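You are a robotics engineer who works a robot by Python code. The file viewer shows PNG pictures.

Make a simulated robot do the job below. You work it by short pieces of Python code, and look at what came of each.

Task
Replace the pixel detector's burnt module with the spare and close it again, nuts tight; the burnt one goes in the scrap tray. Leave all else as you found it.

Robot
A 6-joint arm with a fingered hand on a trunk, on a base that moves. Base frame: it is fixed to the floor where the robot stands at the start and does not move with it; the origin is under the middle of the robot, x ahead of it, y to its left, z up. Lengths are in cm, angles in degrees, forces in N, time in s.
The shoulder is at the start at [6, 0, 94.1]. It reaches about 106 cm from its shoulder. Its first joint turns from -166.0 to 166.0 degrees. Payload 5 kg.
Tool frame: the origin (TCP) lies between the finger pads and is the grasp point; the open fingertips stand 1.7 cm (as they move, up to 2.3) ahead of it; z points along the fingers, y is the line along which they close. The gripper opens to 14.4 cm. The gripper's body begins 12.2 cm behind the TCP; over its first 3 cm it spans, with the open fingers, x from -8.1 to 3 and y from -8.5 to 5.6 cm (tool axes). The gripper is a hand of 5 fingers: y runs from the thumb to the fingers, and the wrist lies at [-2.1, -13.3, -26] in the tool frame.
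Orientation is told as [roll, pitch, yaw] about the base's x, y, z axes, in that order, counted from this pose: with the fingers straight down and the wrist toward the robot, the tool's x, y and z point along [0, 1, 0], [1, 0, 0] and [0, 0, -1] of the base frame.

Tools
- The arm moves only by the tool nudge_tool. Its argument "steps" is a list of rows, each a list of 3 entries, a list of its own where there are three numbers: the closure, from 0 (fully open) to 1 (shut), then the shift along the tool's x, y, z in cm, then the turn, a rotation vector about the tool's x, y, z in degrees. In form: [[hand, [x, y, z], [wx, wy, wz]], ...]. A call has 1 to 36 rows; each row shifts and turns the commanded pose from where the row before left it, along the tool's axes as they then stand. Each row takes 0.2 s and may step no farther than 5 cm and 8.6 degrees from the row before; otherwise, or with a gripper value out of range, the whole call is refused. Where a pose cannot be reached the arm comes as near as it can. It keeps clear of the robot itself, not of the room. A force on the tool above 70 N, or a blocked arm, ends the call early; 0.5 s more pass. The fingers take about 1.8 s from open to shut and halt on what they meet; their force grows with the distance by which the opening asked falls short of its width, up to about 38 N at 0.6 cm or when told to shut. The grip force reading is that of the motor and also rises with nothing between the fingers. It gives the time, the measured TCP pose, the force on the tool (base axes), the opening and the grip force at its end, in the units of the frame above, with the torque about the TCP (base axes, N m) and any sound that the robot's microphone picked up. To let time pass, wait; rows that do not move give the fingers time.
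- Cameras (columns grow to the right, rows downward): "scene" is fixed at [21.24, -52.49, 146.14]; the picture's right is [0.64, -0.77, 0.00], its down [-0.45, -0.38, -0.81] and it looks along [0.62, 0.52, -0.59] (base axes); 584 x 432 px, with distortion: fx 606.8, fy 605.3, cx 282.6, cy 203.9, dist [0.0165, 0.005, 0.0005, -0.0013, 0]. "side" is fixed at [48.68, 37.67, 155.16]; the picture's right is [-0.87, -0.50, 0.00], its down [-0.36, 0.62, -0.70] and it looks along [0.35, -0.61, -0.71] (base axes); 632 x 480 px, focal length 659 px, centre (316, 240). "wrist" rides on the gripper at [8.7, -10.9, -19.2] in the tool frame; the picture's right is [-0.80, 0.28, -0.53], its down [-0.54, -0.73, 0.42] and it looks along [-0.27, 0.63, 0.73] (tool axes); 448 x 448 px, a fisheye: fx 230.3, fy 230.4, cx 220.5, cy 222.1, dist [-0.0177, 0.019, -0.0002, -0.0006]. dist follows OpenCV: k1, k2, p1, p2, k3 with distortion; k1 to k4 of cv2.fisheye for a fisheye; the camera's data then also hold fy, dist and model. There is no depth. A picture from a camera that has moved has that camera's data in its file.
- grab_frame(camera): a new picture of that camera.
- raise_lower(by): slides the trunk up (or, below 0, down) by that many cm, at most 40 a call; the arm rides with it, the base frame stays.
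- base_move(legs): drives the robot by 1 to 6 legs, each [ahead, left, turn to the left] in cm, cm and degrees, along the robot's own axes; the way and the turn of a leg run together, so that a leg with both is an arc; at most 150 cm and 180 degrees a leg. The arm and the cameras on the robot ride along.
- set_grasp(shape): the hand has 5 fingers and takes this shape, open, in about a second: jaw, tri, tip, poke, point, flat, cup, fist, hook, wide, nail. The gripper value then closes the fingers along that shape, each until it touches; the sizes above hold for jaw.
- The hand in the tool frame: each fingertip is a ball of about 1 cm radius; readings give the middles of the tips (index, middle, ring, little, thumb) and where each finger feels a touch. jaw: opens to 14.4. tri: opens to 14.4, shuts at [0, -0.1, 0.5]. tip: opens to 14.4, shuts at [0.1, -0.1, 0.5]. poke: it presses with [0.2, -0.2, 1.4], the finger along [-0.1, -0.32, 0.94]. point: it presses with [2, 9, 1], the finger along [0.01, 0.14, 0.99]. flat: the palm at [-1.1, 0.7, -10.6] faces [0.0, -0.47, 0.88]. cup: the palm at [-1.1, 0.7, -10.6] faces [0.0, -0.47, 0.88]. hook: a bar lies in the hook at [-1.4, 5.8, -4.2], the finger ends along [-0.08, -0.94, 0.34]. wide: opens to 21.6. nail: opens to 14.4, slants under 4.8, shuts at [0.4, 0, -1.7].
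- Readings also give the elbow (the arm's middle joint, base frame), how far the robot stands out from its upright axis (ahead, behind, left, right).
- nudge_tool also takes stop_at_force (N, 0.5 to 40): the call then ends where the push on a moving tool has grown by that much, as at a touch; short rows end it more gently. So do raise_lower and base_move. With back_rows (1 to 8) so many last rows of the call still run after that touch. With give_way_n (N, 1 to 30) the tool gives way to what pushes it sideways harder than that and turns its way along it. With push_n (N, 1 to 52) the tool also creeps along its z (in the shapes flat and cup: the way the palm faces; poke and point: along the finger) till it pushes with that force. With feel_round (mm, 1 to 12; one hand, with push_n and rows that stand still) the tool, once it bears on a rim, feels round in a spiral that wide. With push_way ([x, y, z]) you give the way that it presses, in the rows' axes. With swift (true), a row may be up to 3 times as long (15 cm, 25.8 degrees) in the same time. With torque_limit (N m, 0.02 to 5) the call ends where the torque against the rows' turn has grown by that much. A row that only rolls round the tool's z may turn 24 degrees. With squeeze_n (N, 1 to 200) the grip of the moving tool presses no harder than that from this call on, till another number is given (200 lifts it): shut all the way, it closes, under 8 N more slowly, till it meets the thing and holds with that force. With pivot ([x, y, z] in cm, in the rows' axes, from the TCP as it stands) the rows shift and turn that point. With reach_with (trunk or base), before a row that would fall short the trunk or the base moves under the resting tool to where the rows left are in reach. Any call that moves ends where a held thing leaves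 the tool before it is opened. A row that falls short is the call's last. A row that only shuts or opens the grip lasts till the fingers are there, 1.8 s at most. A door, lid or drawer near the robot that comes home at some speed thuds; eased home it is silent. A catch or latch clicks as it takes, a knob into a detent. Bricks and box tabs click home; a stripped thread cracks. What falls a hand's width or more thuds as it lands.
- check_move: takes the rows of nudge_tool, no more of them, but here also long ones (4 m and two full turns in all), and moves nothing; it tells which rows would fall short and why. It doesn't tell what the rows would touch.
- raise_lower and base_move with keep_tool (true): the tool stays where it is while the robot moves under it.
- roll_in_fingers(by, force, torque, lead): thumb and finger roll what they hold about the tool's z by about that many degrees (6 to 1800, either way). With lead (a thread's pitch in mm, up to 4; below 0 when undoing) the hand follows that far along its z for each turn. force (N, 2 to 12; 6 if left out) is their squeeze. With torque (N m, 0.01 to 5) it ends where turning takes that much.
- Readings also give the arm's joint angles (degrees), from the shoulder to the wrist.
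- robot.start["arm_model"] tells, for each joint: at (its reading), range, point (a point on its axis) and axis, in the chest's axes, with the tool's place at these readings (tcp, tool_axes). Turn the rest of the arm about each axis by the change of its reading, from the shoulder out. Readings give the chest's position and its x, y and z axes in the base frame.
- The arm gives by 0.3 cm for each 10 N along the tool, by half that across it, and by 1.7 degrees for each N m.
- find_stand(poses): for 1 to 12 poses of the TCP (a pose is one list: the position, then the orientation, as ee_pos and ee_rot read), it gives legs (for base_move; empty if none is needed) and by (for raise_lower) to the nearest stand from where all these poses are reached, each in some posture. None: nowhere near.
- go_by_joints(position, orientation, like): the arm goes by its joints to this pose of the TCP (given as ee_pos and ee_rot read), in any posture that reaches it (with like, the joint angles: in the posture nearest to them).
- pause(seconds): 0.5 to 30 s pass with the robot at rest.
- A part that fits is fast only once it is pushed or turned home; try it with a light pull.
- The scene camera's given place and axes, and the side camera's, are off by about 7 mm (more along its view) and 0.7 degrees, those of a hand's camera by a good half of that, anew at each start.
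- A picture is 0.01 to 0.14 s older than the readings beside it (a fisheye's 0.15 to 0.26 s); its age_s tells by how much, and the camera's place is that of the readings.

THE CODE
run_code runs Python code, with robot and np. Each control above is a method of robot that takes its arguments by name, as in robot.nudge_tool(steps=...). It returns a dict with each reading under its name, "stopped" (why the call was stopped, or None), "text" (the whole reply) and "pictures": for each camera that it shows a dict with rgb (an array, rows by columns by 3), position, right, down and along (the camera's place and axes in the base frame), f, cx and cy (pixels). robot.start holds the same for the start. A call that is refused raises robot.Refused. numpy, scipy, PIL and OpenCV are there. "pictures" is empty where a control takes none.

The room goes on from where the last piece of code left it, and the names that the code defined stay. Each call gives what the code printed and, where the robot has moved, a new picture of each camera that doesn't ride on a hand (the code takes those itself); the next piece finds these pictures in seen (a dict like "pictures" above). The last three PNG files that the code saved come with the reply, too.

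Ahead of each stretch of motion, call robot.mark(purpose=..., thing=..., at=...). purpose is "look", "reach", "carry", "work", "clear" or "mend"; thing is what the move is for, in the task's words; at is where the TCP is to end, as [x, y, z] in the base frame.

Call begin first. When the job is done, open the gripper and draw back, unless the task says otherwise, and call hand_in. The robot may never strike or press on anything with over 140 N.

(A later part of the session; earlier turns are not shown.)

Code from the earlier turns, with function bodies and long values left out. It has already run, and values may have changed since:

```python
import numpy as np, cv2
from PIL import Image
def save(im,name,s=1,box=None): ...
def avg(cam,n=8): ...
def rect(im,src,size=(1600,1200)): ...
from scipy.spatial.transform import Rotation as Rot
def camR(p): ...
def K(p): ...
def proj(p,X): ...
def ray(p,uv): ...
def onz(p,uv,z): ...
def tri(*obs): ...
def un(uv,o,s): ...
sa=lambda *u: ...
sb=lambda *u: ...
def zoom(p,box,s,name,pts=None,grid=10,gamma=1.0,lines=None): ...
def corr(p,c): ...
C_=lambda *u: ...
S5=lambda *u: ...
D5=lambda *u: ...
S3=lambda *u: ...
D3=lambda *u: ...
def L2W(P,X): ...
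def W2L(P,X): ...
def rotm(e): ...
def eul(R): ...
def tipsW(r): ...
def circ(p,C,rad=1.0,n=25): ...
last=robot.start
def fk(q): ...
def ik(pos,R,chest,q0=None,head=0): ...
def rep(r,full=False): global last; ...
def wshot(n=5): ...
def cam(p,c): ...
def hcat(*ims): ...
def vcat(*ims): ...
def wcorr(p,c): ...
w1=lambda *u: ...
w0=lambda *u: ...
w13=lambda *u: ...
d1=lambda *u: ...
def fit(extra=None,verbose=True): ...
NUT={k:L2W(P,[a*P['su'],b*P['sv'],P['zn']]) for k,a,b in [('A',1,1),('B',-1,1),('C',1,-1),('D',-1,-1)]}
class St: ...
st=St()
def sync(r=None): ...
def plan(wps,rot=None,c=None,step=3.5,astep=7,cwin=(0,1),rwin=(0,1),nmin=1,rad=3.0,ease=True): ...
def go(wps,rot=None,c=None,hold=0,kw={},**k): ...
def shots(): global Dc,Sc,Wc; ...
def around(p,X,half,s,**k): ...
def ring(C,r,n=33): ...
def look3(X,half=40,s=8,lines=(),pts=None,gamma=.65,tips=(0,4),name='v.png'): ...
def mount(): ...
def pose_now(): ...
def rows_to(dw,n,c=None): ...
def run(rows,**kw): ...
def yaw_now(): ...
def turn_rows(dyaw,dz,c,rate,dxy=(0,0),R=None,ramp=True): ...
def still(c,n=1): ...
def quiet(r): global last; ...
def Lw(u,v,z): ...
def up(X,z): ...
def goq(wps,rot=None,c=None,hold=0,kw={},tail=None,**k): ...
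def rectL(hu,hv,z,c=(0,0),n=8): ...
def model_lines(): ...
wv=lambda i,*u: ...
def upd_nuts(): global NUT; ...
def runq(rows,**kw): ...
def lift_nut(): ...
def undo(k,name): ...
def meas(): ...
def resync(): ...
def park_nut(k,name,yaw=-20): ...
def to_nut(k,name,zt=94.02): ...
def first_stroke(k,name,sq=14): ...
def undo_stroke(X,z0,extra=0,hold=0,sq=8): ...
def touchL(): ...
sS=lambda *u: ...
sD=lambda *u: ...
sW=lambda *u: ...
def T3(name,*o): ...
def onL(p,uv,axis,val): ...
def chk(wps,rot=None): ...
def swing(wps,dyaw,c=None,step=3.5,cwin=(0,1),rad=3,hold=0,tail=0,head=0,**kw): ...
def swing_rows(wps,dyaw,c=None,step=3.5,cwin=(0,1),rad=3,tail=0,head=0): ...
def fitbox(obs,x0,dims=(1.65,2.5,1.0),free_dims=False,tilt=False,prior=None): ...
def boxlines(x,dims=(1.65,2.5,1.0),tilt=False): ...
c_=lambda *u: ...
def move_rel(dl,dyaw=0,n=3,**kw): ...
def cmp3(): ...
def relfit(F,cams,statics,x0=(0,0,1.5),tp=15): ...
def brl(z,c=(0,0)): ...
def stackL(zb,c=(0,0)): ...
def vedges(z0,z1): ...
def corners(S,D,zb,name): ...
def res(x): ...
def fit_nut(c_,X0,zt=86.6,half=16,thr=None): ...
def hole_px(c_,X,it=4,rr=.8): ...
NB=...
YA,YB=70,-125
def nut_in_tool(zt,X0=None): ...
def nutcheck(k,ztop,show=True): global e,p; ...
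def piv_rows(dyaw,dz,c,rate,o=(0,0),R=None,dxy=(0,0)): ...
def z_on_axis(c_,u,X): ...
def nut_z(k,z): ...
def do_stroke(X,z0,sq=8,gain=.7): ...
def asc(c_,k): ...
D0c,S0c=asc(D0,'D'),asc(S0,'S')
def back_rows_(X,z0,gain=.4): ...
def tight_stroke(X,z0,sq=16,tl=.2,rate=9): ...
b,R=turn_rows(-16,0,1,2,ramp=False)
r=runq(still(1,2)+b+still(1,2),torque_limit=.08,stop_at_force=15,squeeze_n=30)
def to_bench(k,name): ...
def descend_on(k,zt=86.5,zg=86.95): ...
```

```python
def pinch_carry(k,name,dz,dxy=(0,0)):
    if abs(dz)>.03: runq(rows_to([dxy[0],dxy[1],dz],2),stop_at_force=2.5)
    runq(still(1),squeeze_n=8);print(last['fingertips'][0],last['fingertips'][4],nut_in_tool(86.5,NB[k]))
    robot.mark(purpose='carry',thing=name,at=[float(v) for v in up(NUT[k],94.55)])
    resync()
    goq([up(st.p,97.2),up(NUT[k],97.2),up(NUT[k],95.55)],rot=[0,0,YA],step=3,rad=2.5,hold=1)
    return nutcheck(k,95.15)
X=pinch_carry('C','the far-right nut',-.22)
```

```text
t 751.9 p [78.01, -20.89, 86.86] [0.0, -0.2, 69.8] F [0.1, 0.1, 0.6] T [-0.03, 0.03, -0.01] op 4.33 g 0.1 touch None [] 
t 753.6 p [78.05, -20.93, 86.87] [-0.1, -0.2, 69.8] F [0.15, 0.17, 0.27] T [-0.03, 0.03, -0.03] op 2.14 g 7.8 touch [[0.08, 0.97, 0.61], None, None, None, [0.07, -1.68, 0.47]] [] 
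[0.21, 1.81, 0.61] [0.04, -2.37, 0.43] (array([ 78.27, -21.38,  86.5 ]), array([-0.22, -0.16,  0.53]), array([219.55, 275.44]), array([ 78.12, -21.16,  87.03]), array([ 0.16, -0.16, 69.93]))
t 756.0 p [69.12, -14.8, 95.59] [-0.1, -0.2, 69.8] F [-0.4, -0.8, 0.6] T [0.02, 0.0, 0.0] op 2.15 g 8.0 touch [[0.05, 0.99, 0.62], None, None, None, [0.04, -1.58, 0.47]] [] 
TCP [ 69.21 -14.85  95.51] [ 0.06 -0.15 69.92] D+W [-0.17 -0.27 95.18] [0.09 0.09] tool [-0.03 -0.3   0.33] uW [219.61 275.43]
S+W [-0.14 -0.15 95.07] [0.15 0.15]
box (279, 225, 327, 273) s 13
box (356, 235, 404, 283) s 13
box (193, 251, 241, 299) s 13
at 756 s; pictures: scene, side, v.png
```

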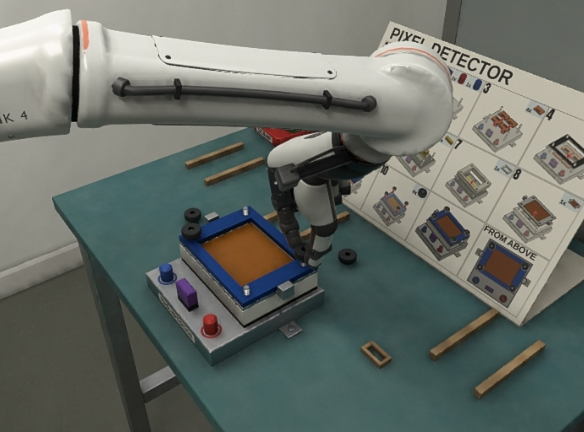

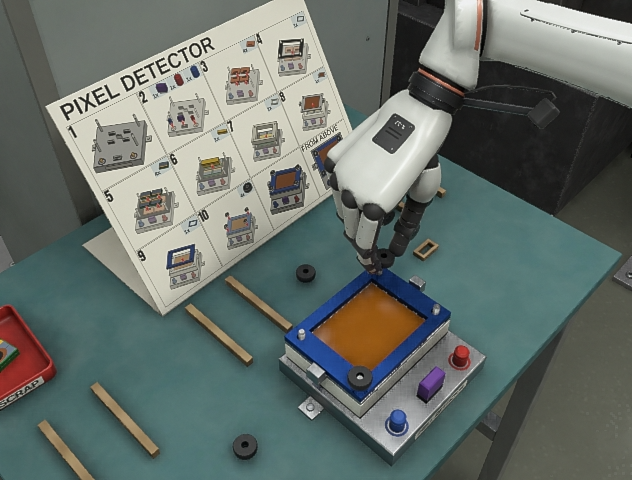

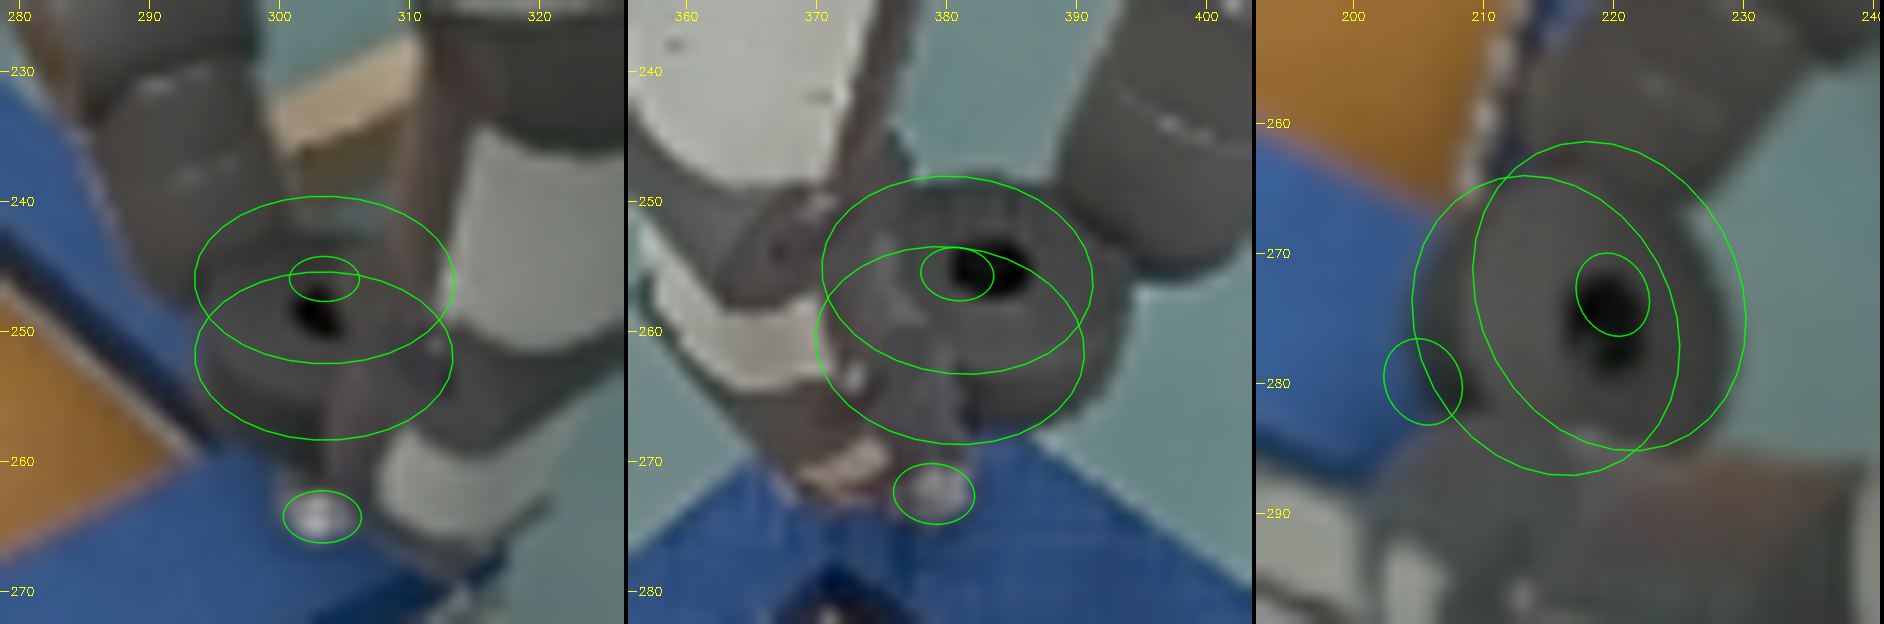

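```python
def tri3(k,z,use='SDW'):
    X0=up(NUT[k],z);cs={'S':Sc,'D':Dc,'W':Wc}
    X,er=tri(*[(cs[c],hole_px(cs[c],X0)) for c in use]);print(use,X-up(NUT[k],0),np.round(er,2));return X
X=tri3('C',95.1);tri3('C',95.1,'SD')
d=up(NUT['C'],0)-up(X,0)
r=runq(rows_to([d[0],d[1],-.25],2)+still(1,1),stop_at_force=2.5)
X=nutcheck('C',94.9);X=tri3('C',94.9);tri3('C',94.9,'SD')
```

```text
SDW [-0.24 -0.21 95.19] [0.14 0.03 0.17]
SD [-0.32 -0.16 95.19] [0.06 0.06]
t 756.8 p [69.39, -14.6, 95.19] [-0.5, 0.1, 69.9] F [0.2, 0.0, -0.3] T [-0.03, 0.02, 0.0] op 2.15 g 8.1 touch [[0.1, 1.07, 0.63], None, None, None, [0.13, -1.6, 0.48]] [] 
TCP [ 69.54 -14.56  95.23] [-0.09  0.06 69.93] D+W [ 0.18  0.03 94.82] [0.11 0.11] tool [-0.04 -0.28  0.41] uW [219.57 275.56]
S+W [ 0.64  0.35 94.1 ] [0.13 0.13]
box (279, 227, 327, 275) s 13
box (356, 236, 404, 284) s 13
box (190, 253, 238, 301) s 13
SDW [ 0.15  0.02 94.71] [0.16 0.05 0.19]
SD [ 0.06  0.   94.66] [0.06 0.06]
at 757 s; pictures: scene, side, v.png
```

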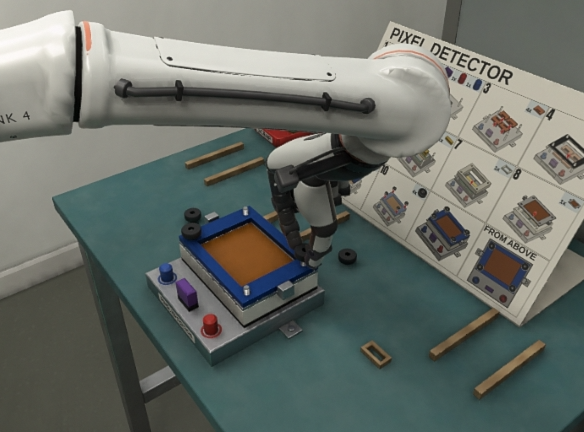

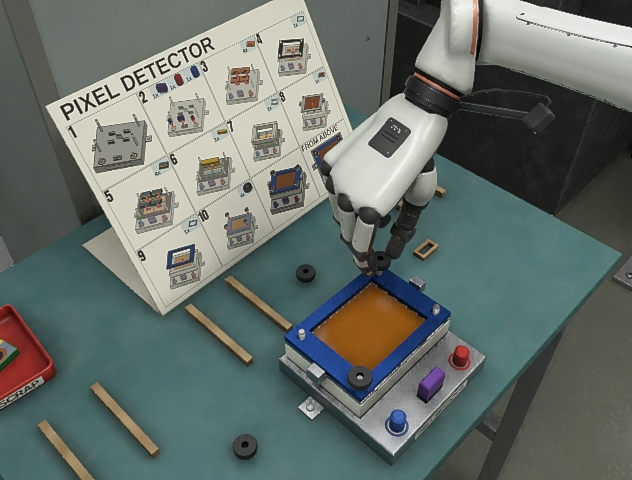

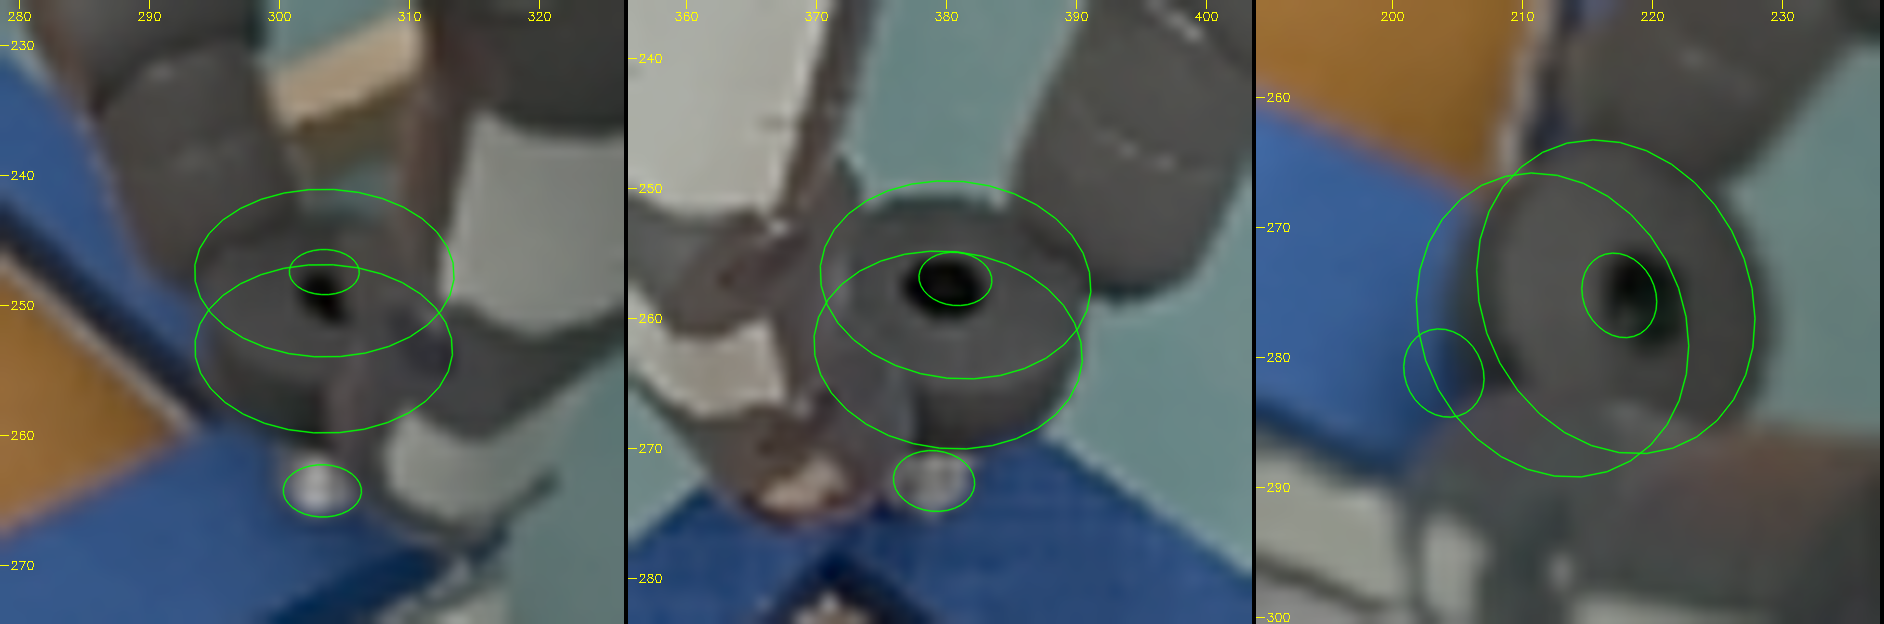

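```python
r=runq(rows_to([-.07,0,-.1],1)+rows_to([0,0,-.7],7)+still(1,2),stop_at_force=3.5)
X=nutcheck('C',94.1);X=tri3('C',94.1);tri3('C',94.1,'SD')
```

```text
t 758.9 p [69.24, -14.4, 94.7] [-0.5, 0.1, 69.9] F [-1.6, 0.2, 0.3] T [-0.05, 0.01, -0.02] op 1.85 g 8.4 touch [[0.07, 1.14, 0.61], None, None, None, [0.1, -1.54, 0.48]] [] stopped in row 8: the force on the tool changed by as much as was aske
TCP [ 69.46 -14.52  94.65] [-0.26  0.08 70.  ] D+W [ 0.06  0.13 94.27] [0.09 0.09] tool [ 0.01 -0.24  0.38] uW [219.18 274.89]
S+W [ 0.26  0.32 93.9 ] [0.14 0.14]
box (279, 232, 327, 280) s 13
box (356, 240, 404, 288) s 13
box (190, 254, 238, 302) s 13
SDW [ 0.    0.15 94.23] [0.14 0.02 0.16]
SD [-0.07  0.17 94.2 ] [0.06 0.06]
at 759 s; pictures: scene, side, v.png
```

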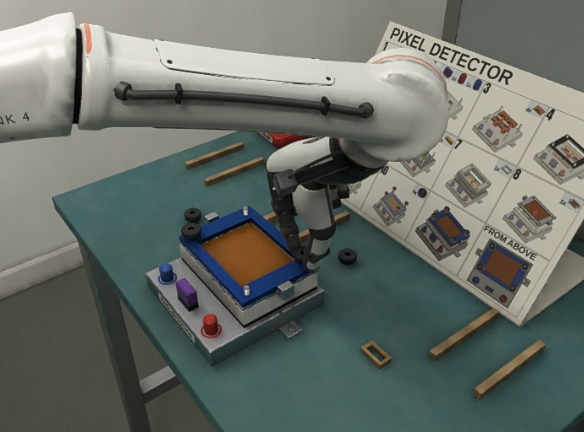

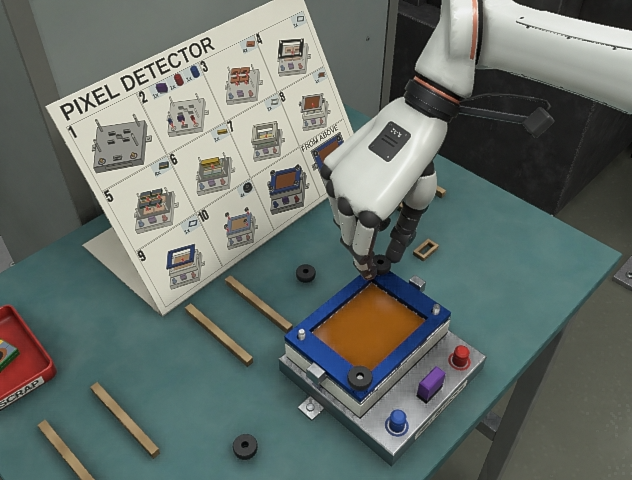

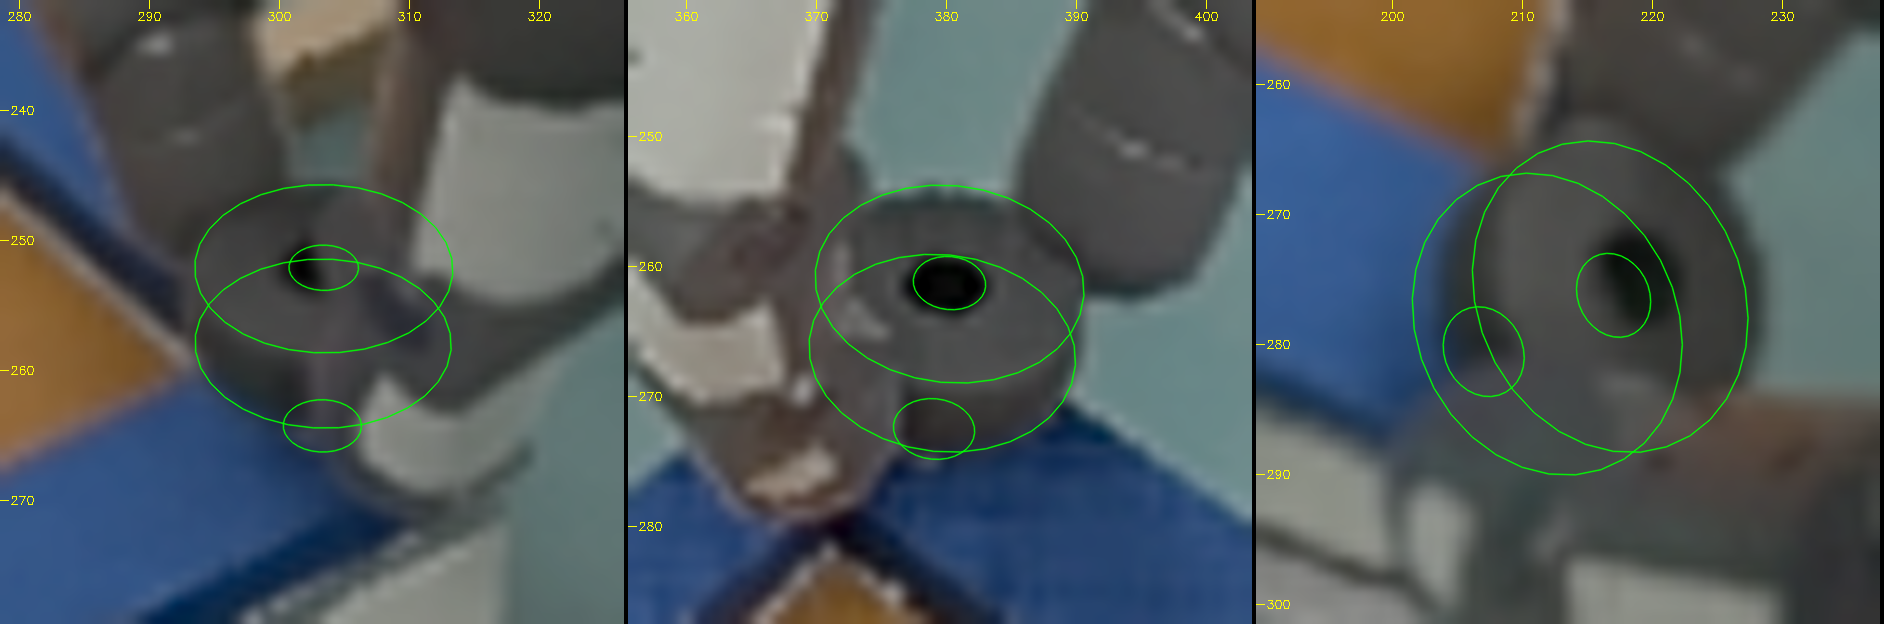

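```python
robot.mark(purpose='work',thing='the far-right nut',at=[float(v) for v in up(NUT['C'],94.15)])
def first_stroke(k,o,dxy=(0,0),push=.13):
    pre=rows_to([dxy[0],dxy[1],-push],1)
    rows,_=piv_rows(YB-yaw_now(),-.1,1,12,o=o)
    r=runq(pre+rows+still(1,2),stop_at_force=12)
    X=nutcheck(k,94.02);print(nut_z(k,94.0));return r
oC=(0.02,-.2)
r=first_stroke('C',oC,dxy=(-.03,-.04))
```

```text
t 763.4 p [69.21, -15.02, 94.58] [0.7, -0.2, -125.2] F [2.13, -0.03, 3.19] T [0.01, -0.04, 0.02] op 1.9 g 8.1 touch [[0.04, 1.01, 0.51], None, None, None, [0.11, -1.55, 0.49]] [] 
TCP [ 69.18 -14.98  94.51] [   0.94   -0.21 -125.25] D+W [-0.01  0.15 94.12] [0.03 0.03] tool [-0.06 -0.27  0.39] uW [218.62 275.57]
S+W [ 0.4   0.01 94.46] [0.26 0.26]
box (279, 232, 327, 280) s 13
box (356, 241, 404, 289) s 13
box (191, 252, 239, 300) s 13
[[93.99, 0.03, 380.0, 261.8], [94.68, -0.61, 308.1, 248.8], [94.04, -0.16, 218.6, 275.5]]
at 763 s; pictures: scene, side, v.png
```

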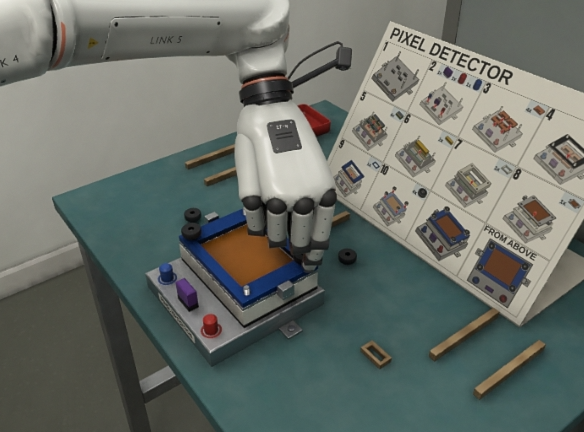

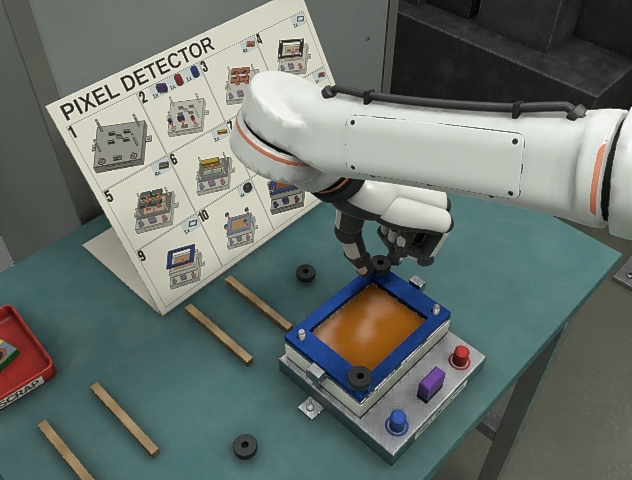

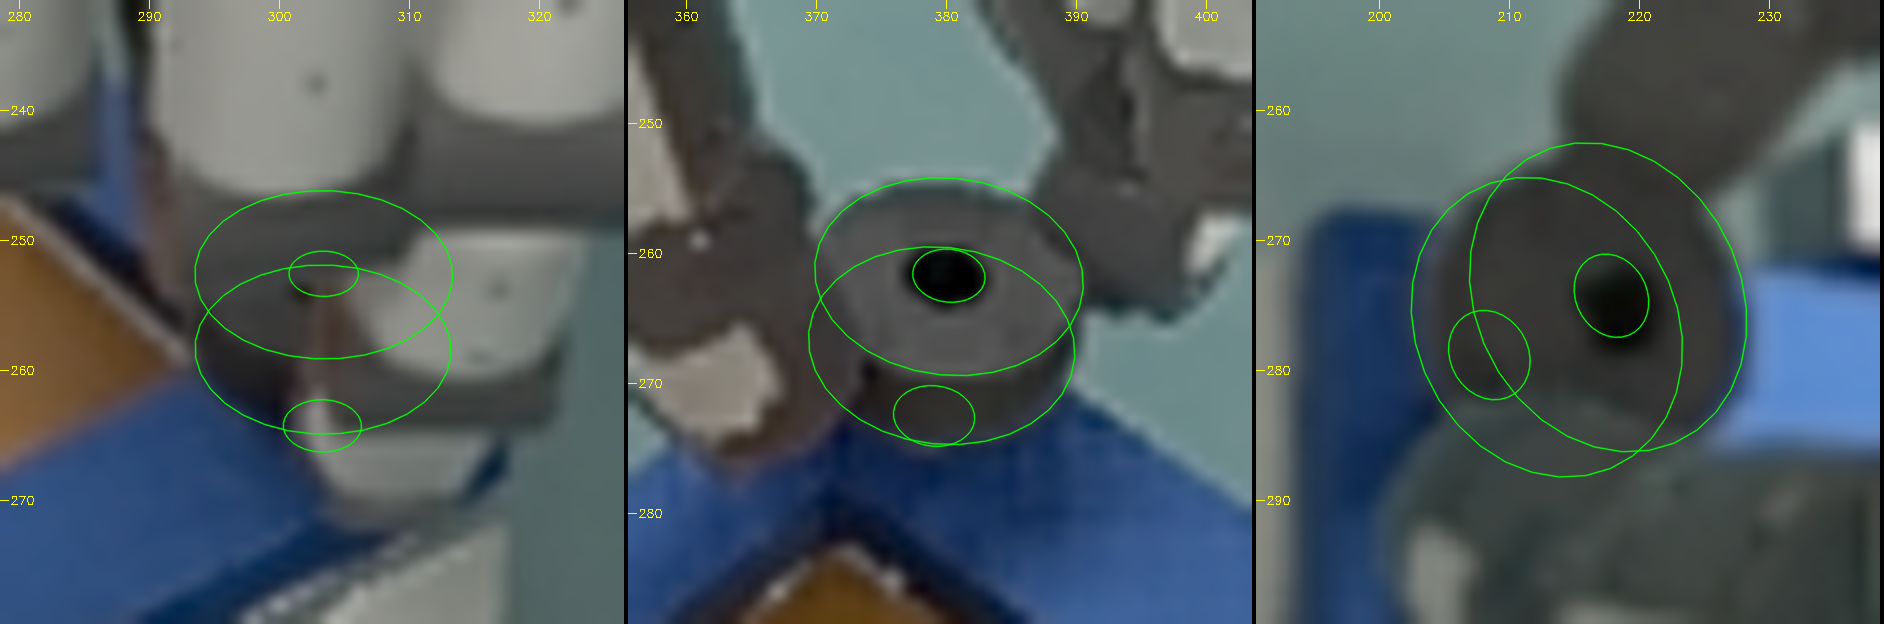

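```python
def swing_back(d,lift=.55):
    """open, swing back to YA over the frame, settle shifted by d"""
    rows=still(.73);R=st.R;tot=YA-yaw_now()
    def add(dyaw,dw):
        nonlocal R
        w=[0,0,float(-dyaw)];rows.append([.73,[float(v) for v in R.T@np.array(dw,float)],w]);R=R@Rot.from_rotvec(np.radians(w)).as_matrix()
    e_=min(8,tot/2)
    add(e_,[d[0],d[1],lift]);n=int(np.ceil((tot-2*e_)/23))
    for i in range(n): add((tot-2*e_)/n,[0,0,0])
    add(e_,[0,0,-lift+d[2]])
    return rows,R
def z_now():
    p,e=meas();F=np.array(last.get('mean force',last['force']))
    return .5*(p+np.array(last['ee_pos']))-F*[.015,.015,.03],F
def run_stroke(z0,dxy=None,sq=8):
    pc,F=z_now()
    dz=np.clip(.08+(z0-.08-pc[2])*.5,-.15,.2)
    if dxy is None: dxy=np.clip(F[:2]*.006,-.05,.05)
    rows,R=swing_back([dxy[0],dxy[1],dz])
    b,R=turn_rows(YB-YA,-.08,1,14,R=R)
    return runq(rows+still(1)+b+still(1,2),squeeze_n=sq,stop_at_force=16)
o3=st.R@np.array([oC[0],oC[1],0])
for i,z0 in enumerate((94.42,94.35,94.3)):
    r=run_stroke(z0,dxy=(o3[:2]+[.02,0]) if i==0 else None)
    print(meas(),nut_z('C',93.93-.08*i)[0])
    if r['stopped']: break
X=nutcheck('C',93.78)
```

```text
t 773.6 p [69.38, -14.67, 94.33] [0.7, -0.2, -125.3] F [2.52, 1.9, 2.81] T [0.0, -0.04, 0.03] op 2.31 g 7.7 touch [[0.07, 1.3, 0.52], None, None, None, [-0.07, -1.25, 0.46]] [] 
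(array([ 69.22, -14.57,  94.28]), array([   0.92,   -0.18, -125.27])) [93.93, 0.04, 379.8, 262.1]
t 782.9 p [69.36, -14.72, 94.32] [0.4, -0.1, -125.0] F [-0.29, 1.67, -0.38] T [0.03, 0.01, 0.0] op 2.25 g 7.7 touch [[0.22, 1.37, 0.63], None, None, None, [-0.03, -1.33, 0.42]] [] 
(array([ 69.25, -14.67,  94.38]), array([   0.48,    0.02, -124.97])) [93.88, 0.04, 379.8, 262.4]
t 792.0 p [69.29, -14.65, 94.2] [0.3, -0.2, -124.8] F [-1.45, -0.5, 1.18] T [-0.01, 0.01, 0.01] op 2.27 g 7.7 touch [[0.15, 1.31, 0.57], None, None, None, [-0.12, -1.28, 0.36]] [] 
(array([ 69.22, -14.59,  94.38]), array([   0.39,   -0.23, -124.8 ])) [93.8, 0.04, 379.8, 262.9]
TCP [ 69.22 -14.59  94.38] [   0.39   -0.23 -124.8 ] D+W [-0.06  0.27 94.09] [0. 0.] tool [ 0.02 -0.01  0.29] uW [219.35 272.64]
S+W [ 0.45  0.02 94.48] [0.4 0.4]
box (279, 233, 327, 281) s 13
box (356, 242, 404, 290) s 13
box (190, 248, 238, 296) s 13
at 792 s; pictures: scene, side, v.png
```

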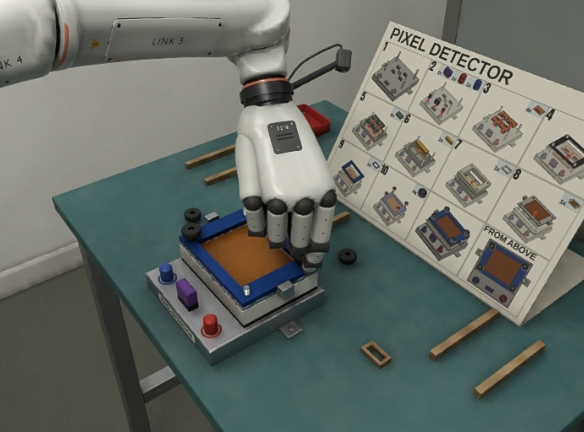

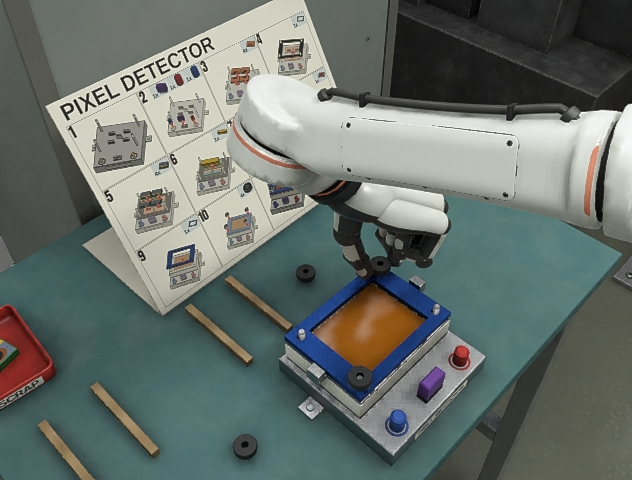

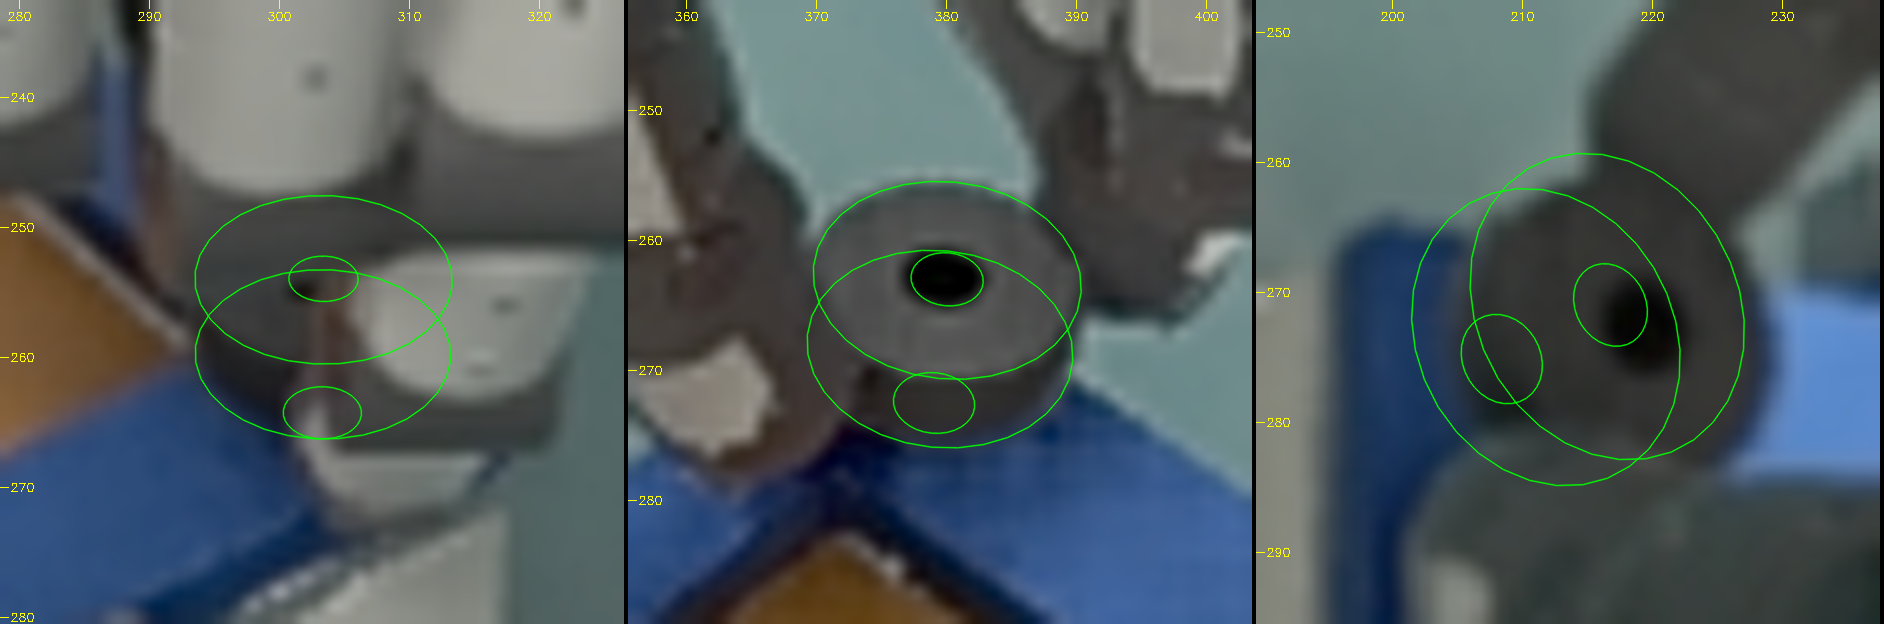

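```python
for i,z0 in enumerate((94.27,94.25,94.22)):
    r=run_stroke(z0)
    print(meas(),nut_z('C',93.73-.065*i)[0])
    if r['stopped']: break
X=nutcheck('C',93.6)
```

```text
t 801.2 p [69.29, -14.73, 93.94] [0.5, 0.0, -125.5] F [0.12, -1.22, 3.08] T [-0.01, -0.02, 0.06] op 2.35 g 8.2 touch [[0.27, 1.28, 0.57], None, None, None, [-0.07, -1.46, 0.38]] [] 
(array([ 69.07, -14.53,  94.04]), array([   0.71,   -0.05, -125.38])) [93.75, 0.05, 379.7, 263.1]
t 810.3 p [69.16, -14.82, 94.09] [0.5, -0.2, -125.3] F [2.5, -2.81, 2.51] T [-0.02, -0.04, 0.0] op 2.19 g 7.2 touch [[-0.07, 1.08, 0.55], None, None, None, [0.21, -1.53, 0.54]] [] 
(array([ 69.25, -14.82,  94.15]), array([   0.8 ,   -0.19, -125.23])) [93.75, 0.04, 379.7, 263.1]
t 820.3 p [69.4, -14.8, 94.31] [0.4, 0.2, -124.8] F [2.27, -0.16, 2.42] T [0.03, 0.02, -0.02] op 1.91 g 7.5 touch [[0.07, 1.26, 0.61], None, None, None, [-0.01, -1.31, 0.64]] [] 
(array([ 69.26, -14.8 ,  94.24]), array([   0.6 ,    0.23, -124.78])) [93.73, 0.03, 379.8, 263.2]
TCP [ 69.26 -14.8   94.24] [   0.6     0.23 -124.78] D+W [ 0.    0.15 93.84] [0.04 0.04] tool [-0.01 -0.09  0.4 ] uW [218.61 274.  ]
S+W [-0.79  0.14 92.78] [0.18 0.18]
box (279, 234, 327, 282) s 13
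box (356, 243, 404, 291) s 13
box (190, 250, 238, 298) s 13
at 820 s; pictures: scene, side, v.png
```

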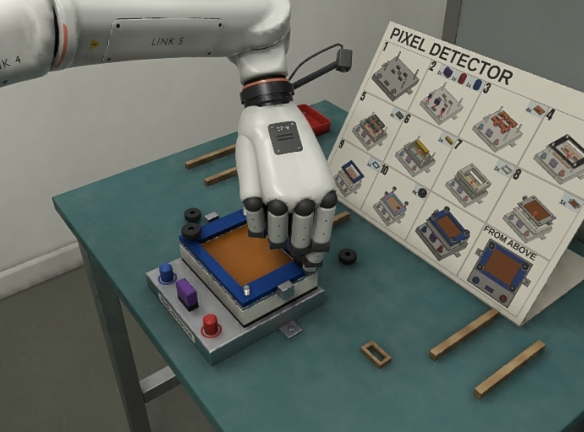

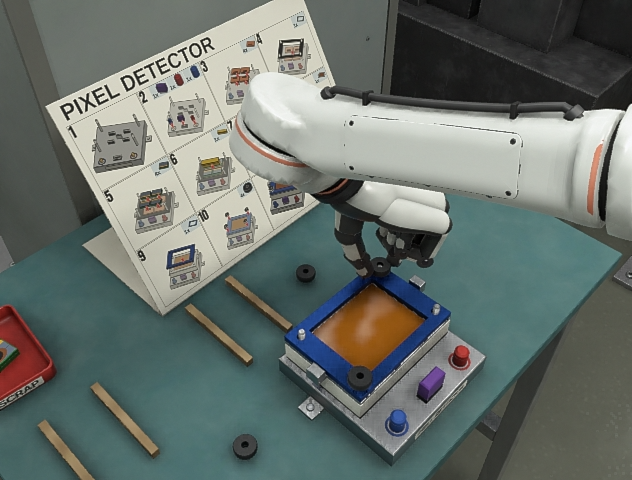

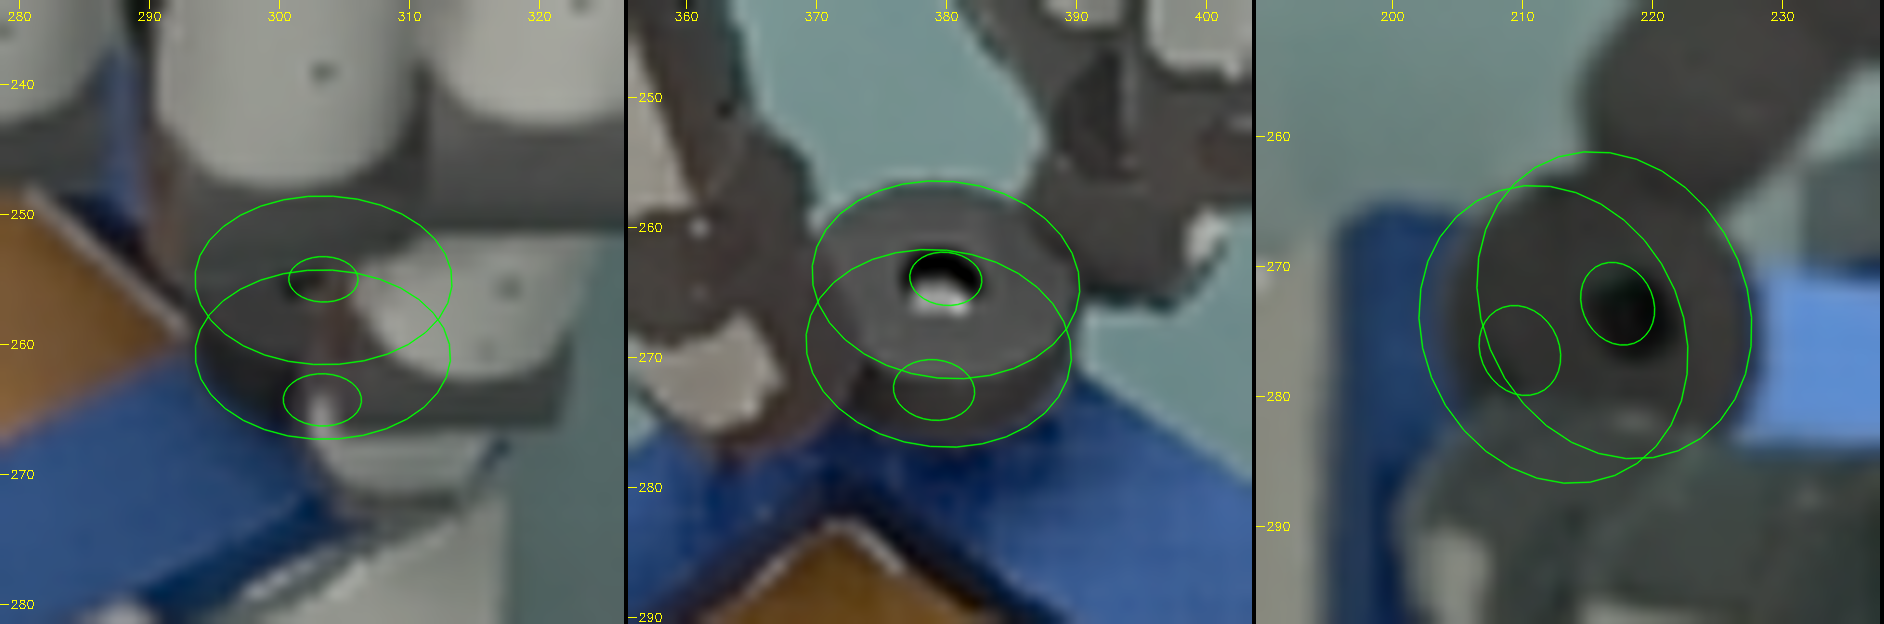

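```python
def tight2(z0=94.17,sq=20,tl=.15,rate=10):
    pc,F=z_now()
    dz=np.clip(.05+(z0-.05-pc[2])*.5,-.15,.2);dxy=np.clip(F[:2]*.006,-.05,.05)
    rows,R=swing_back([dxy[0],dxy[1],dz])
    r=runq(rows+still(1),squeeze_n=sq,stop_at_force=16)
    if r['stopped']: return r
    b,R=turn_rows(YB-yaw_now(),-.06,1,rate)
    keep=st.p.copy()
    r=runq(b+still(1,2),torque_limit=tl,stop_at_force=16);print(r['stopped'])
    if r['stopped']: st.R=rotm([0,0,r['ee_rot'][2]])
    return r
r=tight2()
X=nutcheck('C',93.52);print(nut_z('C',93.55)[0])
```

```text
t 826.5 p [69.3, -14.7, 94.01] [-0.2, 0.0, 69.9] F [0.8, 2.2, 0.1] T [0.0, -0.01, -0.01] op 2.37 g 8.5 touch [[0.16, 1.44, 0.65], None, None, None, [-0.18, -1.3, 0.47]] [] 
t 831.3 p [69.37, -14.75, 94.01] [0.6, 0.1, -124.6] F [1.29, 0.6, -0.24] T [0.07, -0.02, 0.15] op 2.18 g 19.8 touch [[0.1, 1.26, 0.54], None, None, None, [-0.11, -1.33, 0.49]] [] 
None
TCP [ 69.27 -14.78  94.23] [   0.77    0.08 -124.53] D+W [-0.06  0.09 93.87] [0.04 0.04] tool [-0.03  0.01  0.36] uW [219.65 272.48]
S+W [-0.28  0.01 93.61] [0.01 0.01]
box (279, 235, 327, 283) s 13
box (356, 244, 404, 292) s 13
box (190, 250, 238, 298) s 13
[93.72, 0.0, 380.0, 263.3]
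at 831 s; pictures: scene, side, v.png
```

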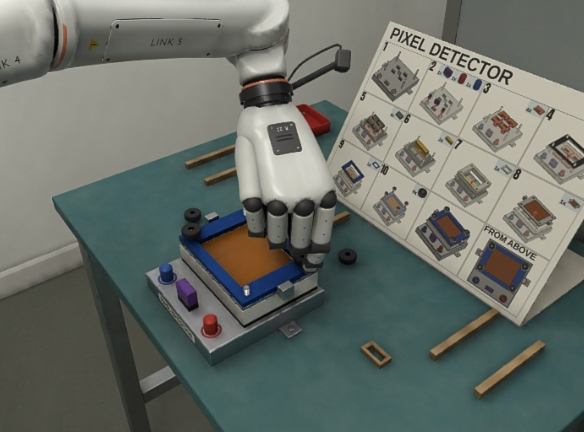

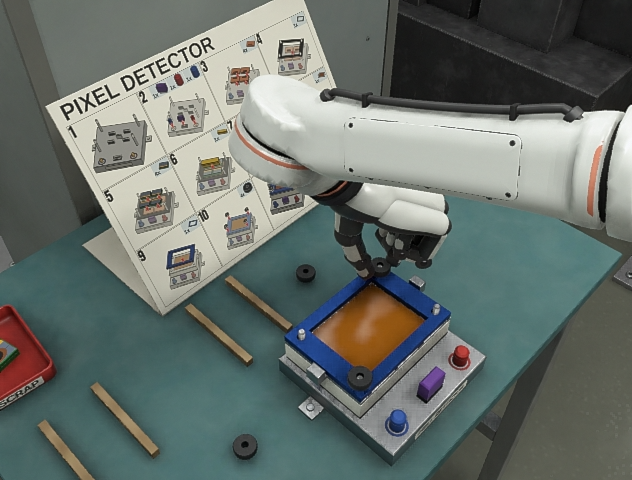

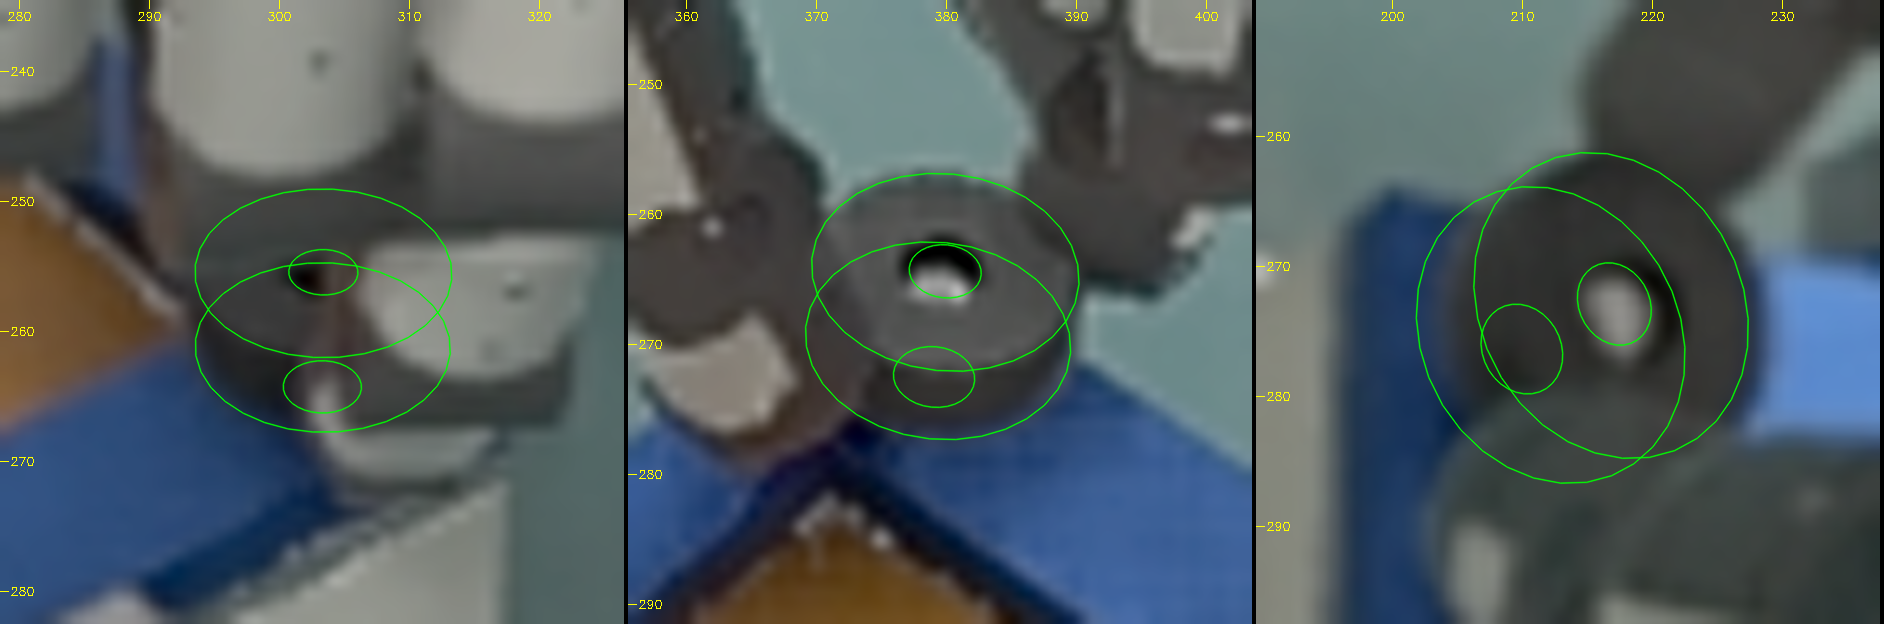

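```python
for i in range(4):
    b,R=turn_rows(-7,-.015,1,3.5)
    r=runq(b+still(1,3),stop_at_force=10)
    print(last['fingertips'][0],last['fingertips'][4])
    if r['stopped'] or r['torque'][2]>=.22 or r['touch'][0] is None or r['touch'][0][2]>.75: break
X=nutcheck('C',93.52);print(nut_z('C',93.55)[0])
```

```text
t 832.5 p [69.35, -14.73, 93.99] [0.2, 0.1, -131.6] F [-0.1, 1.34, -0.19] T [0.05, -0.03, 0.14] op 2.23 g 19.9 touch [[0.21, 1.29, 0.5], None, None, None, [-0.02, -1.28, 0.53]] [] 
[0.12, 2.02, 0.52] [0.04, -2.1, 0.42]
t 833.7 p [69.32, -14.7, 94.03] [0.1, 0.2, -138.6] F [0.09, -0.7, 0.16] T [0.01, -0.01, 0.21] op 2.23 g 20.2 touch [[0.13, 1.31, 0.69], None, None, None, [0.11, -1.31, 0.63]] [] 
[0.09, 1.96, 0.48] [0.04, -2.1, 0.42]
t 834.9 p [69.35, -14.73, 93.99] [0.2, 0.3, -145.6] F [-0.13, 1.55, 0.45] T [0.0, -0.02, 0.17] op 2.31 g 20.1 touch [[0.05, 1.3, 0.5], None, None, None, [0.11, -1.32, 0.51]] [] 
[0.09, 1.96, 0.48] [0.03, -2.14, 0.32]
t 836.2 p [69.37, -14.75, 93.98] [0.0, 0.3, -152.3] F [-0.07, 2.17, 2.27] T [0.05, -0.07, 0.21] op 2.3 g 19.9 touch [[0.13, 1.31, 0.48], None, None, None, [0.1, -1.38, 0.47]] [] 
[0.09, 1.96, 0.48] [0.03, -2.14, 0.32]
TCP [ 69.46 -14.57  94.04] [   0.39    0.34 -152.35] D+W [-0.02  0.25 93.83] [0.09 0.09] tool [-0.03  0.18  0.21] uW [220.55 271.97]
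S+W [-0.03  0.32 93.7 ] [0. 0.]
box (279, 235, 327, 283) s 13
box (356, 244, 404, 292) s 13
box (191, 248, 239, 296) s 13
[93.64, 0.12, 379.1, 263.6]
at 836 s; pictures: scene, side, v.png
```

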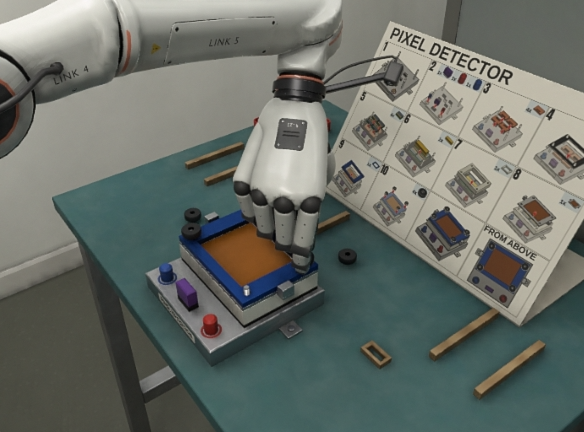

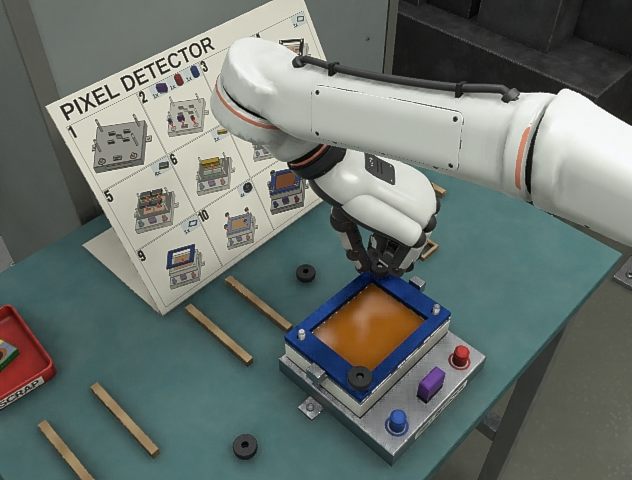

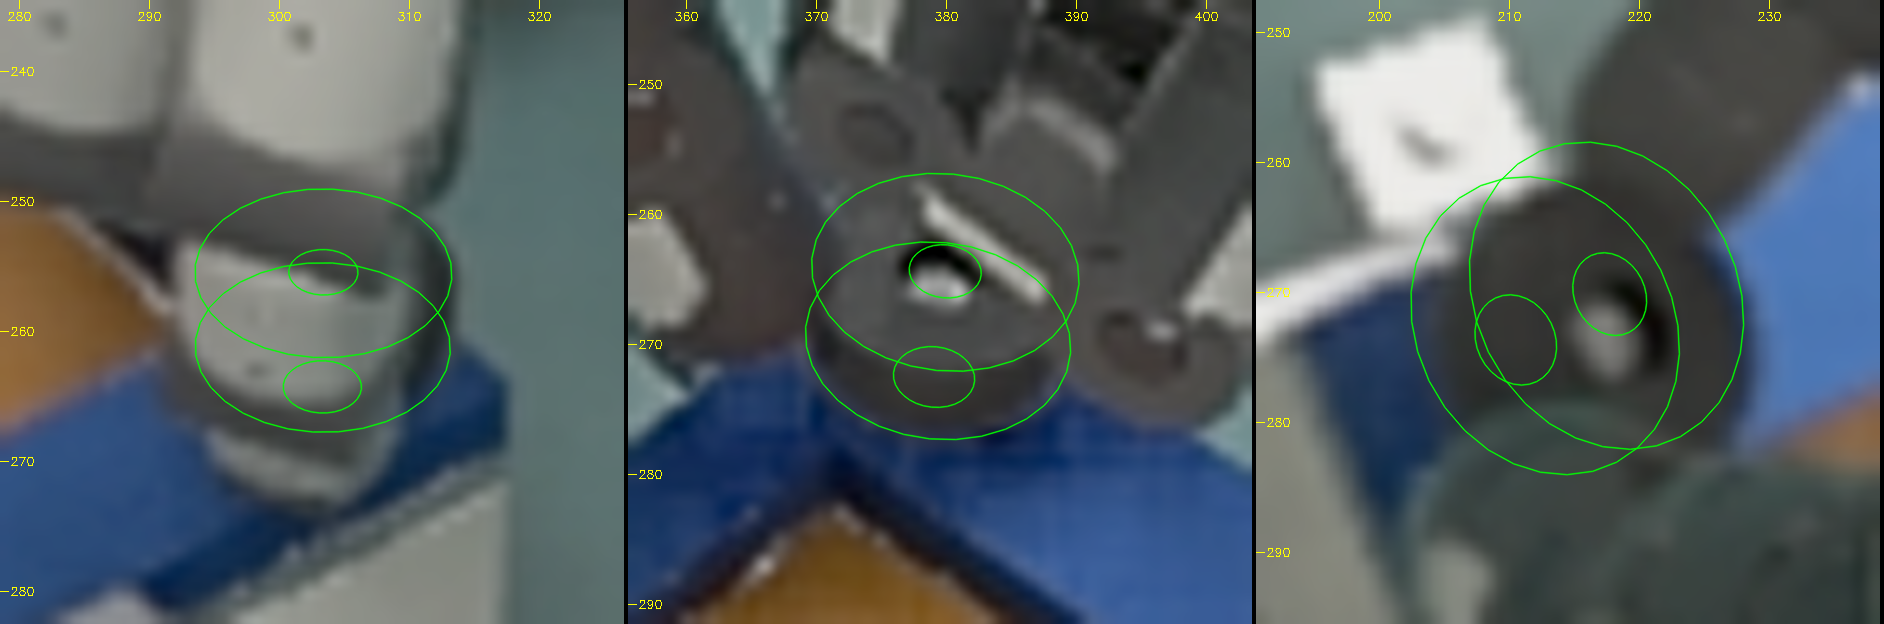

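```python
def tq(n=3,**kw):
    T=[]
    for i in range(n):
        r=robot.nudge_tool(steps=still(1,1),**kw);quiet(r);T.append([r['torque'][2],r['grip_force'],r['force'][2]])
    print(np.round(np.mean(T,0),3),[t[0] for t in T]);return np.mean(T,0)
tq(3);tq(4,squeeze_n=10)
```

```text
[ 0.26 20.23  2.47] [0.26, 0.29, 0.24]
[ 0.16 10.57  3.02] [0.19, 0.15, 0.14, 0.15]
at 839 s; pictures: scene, side
```

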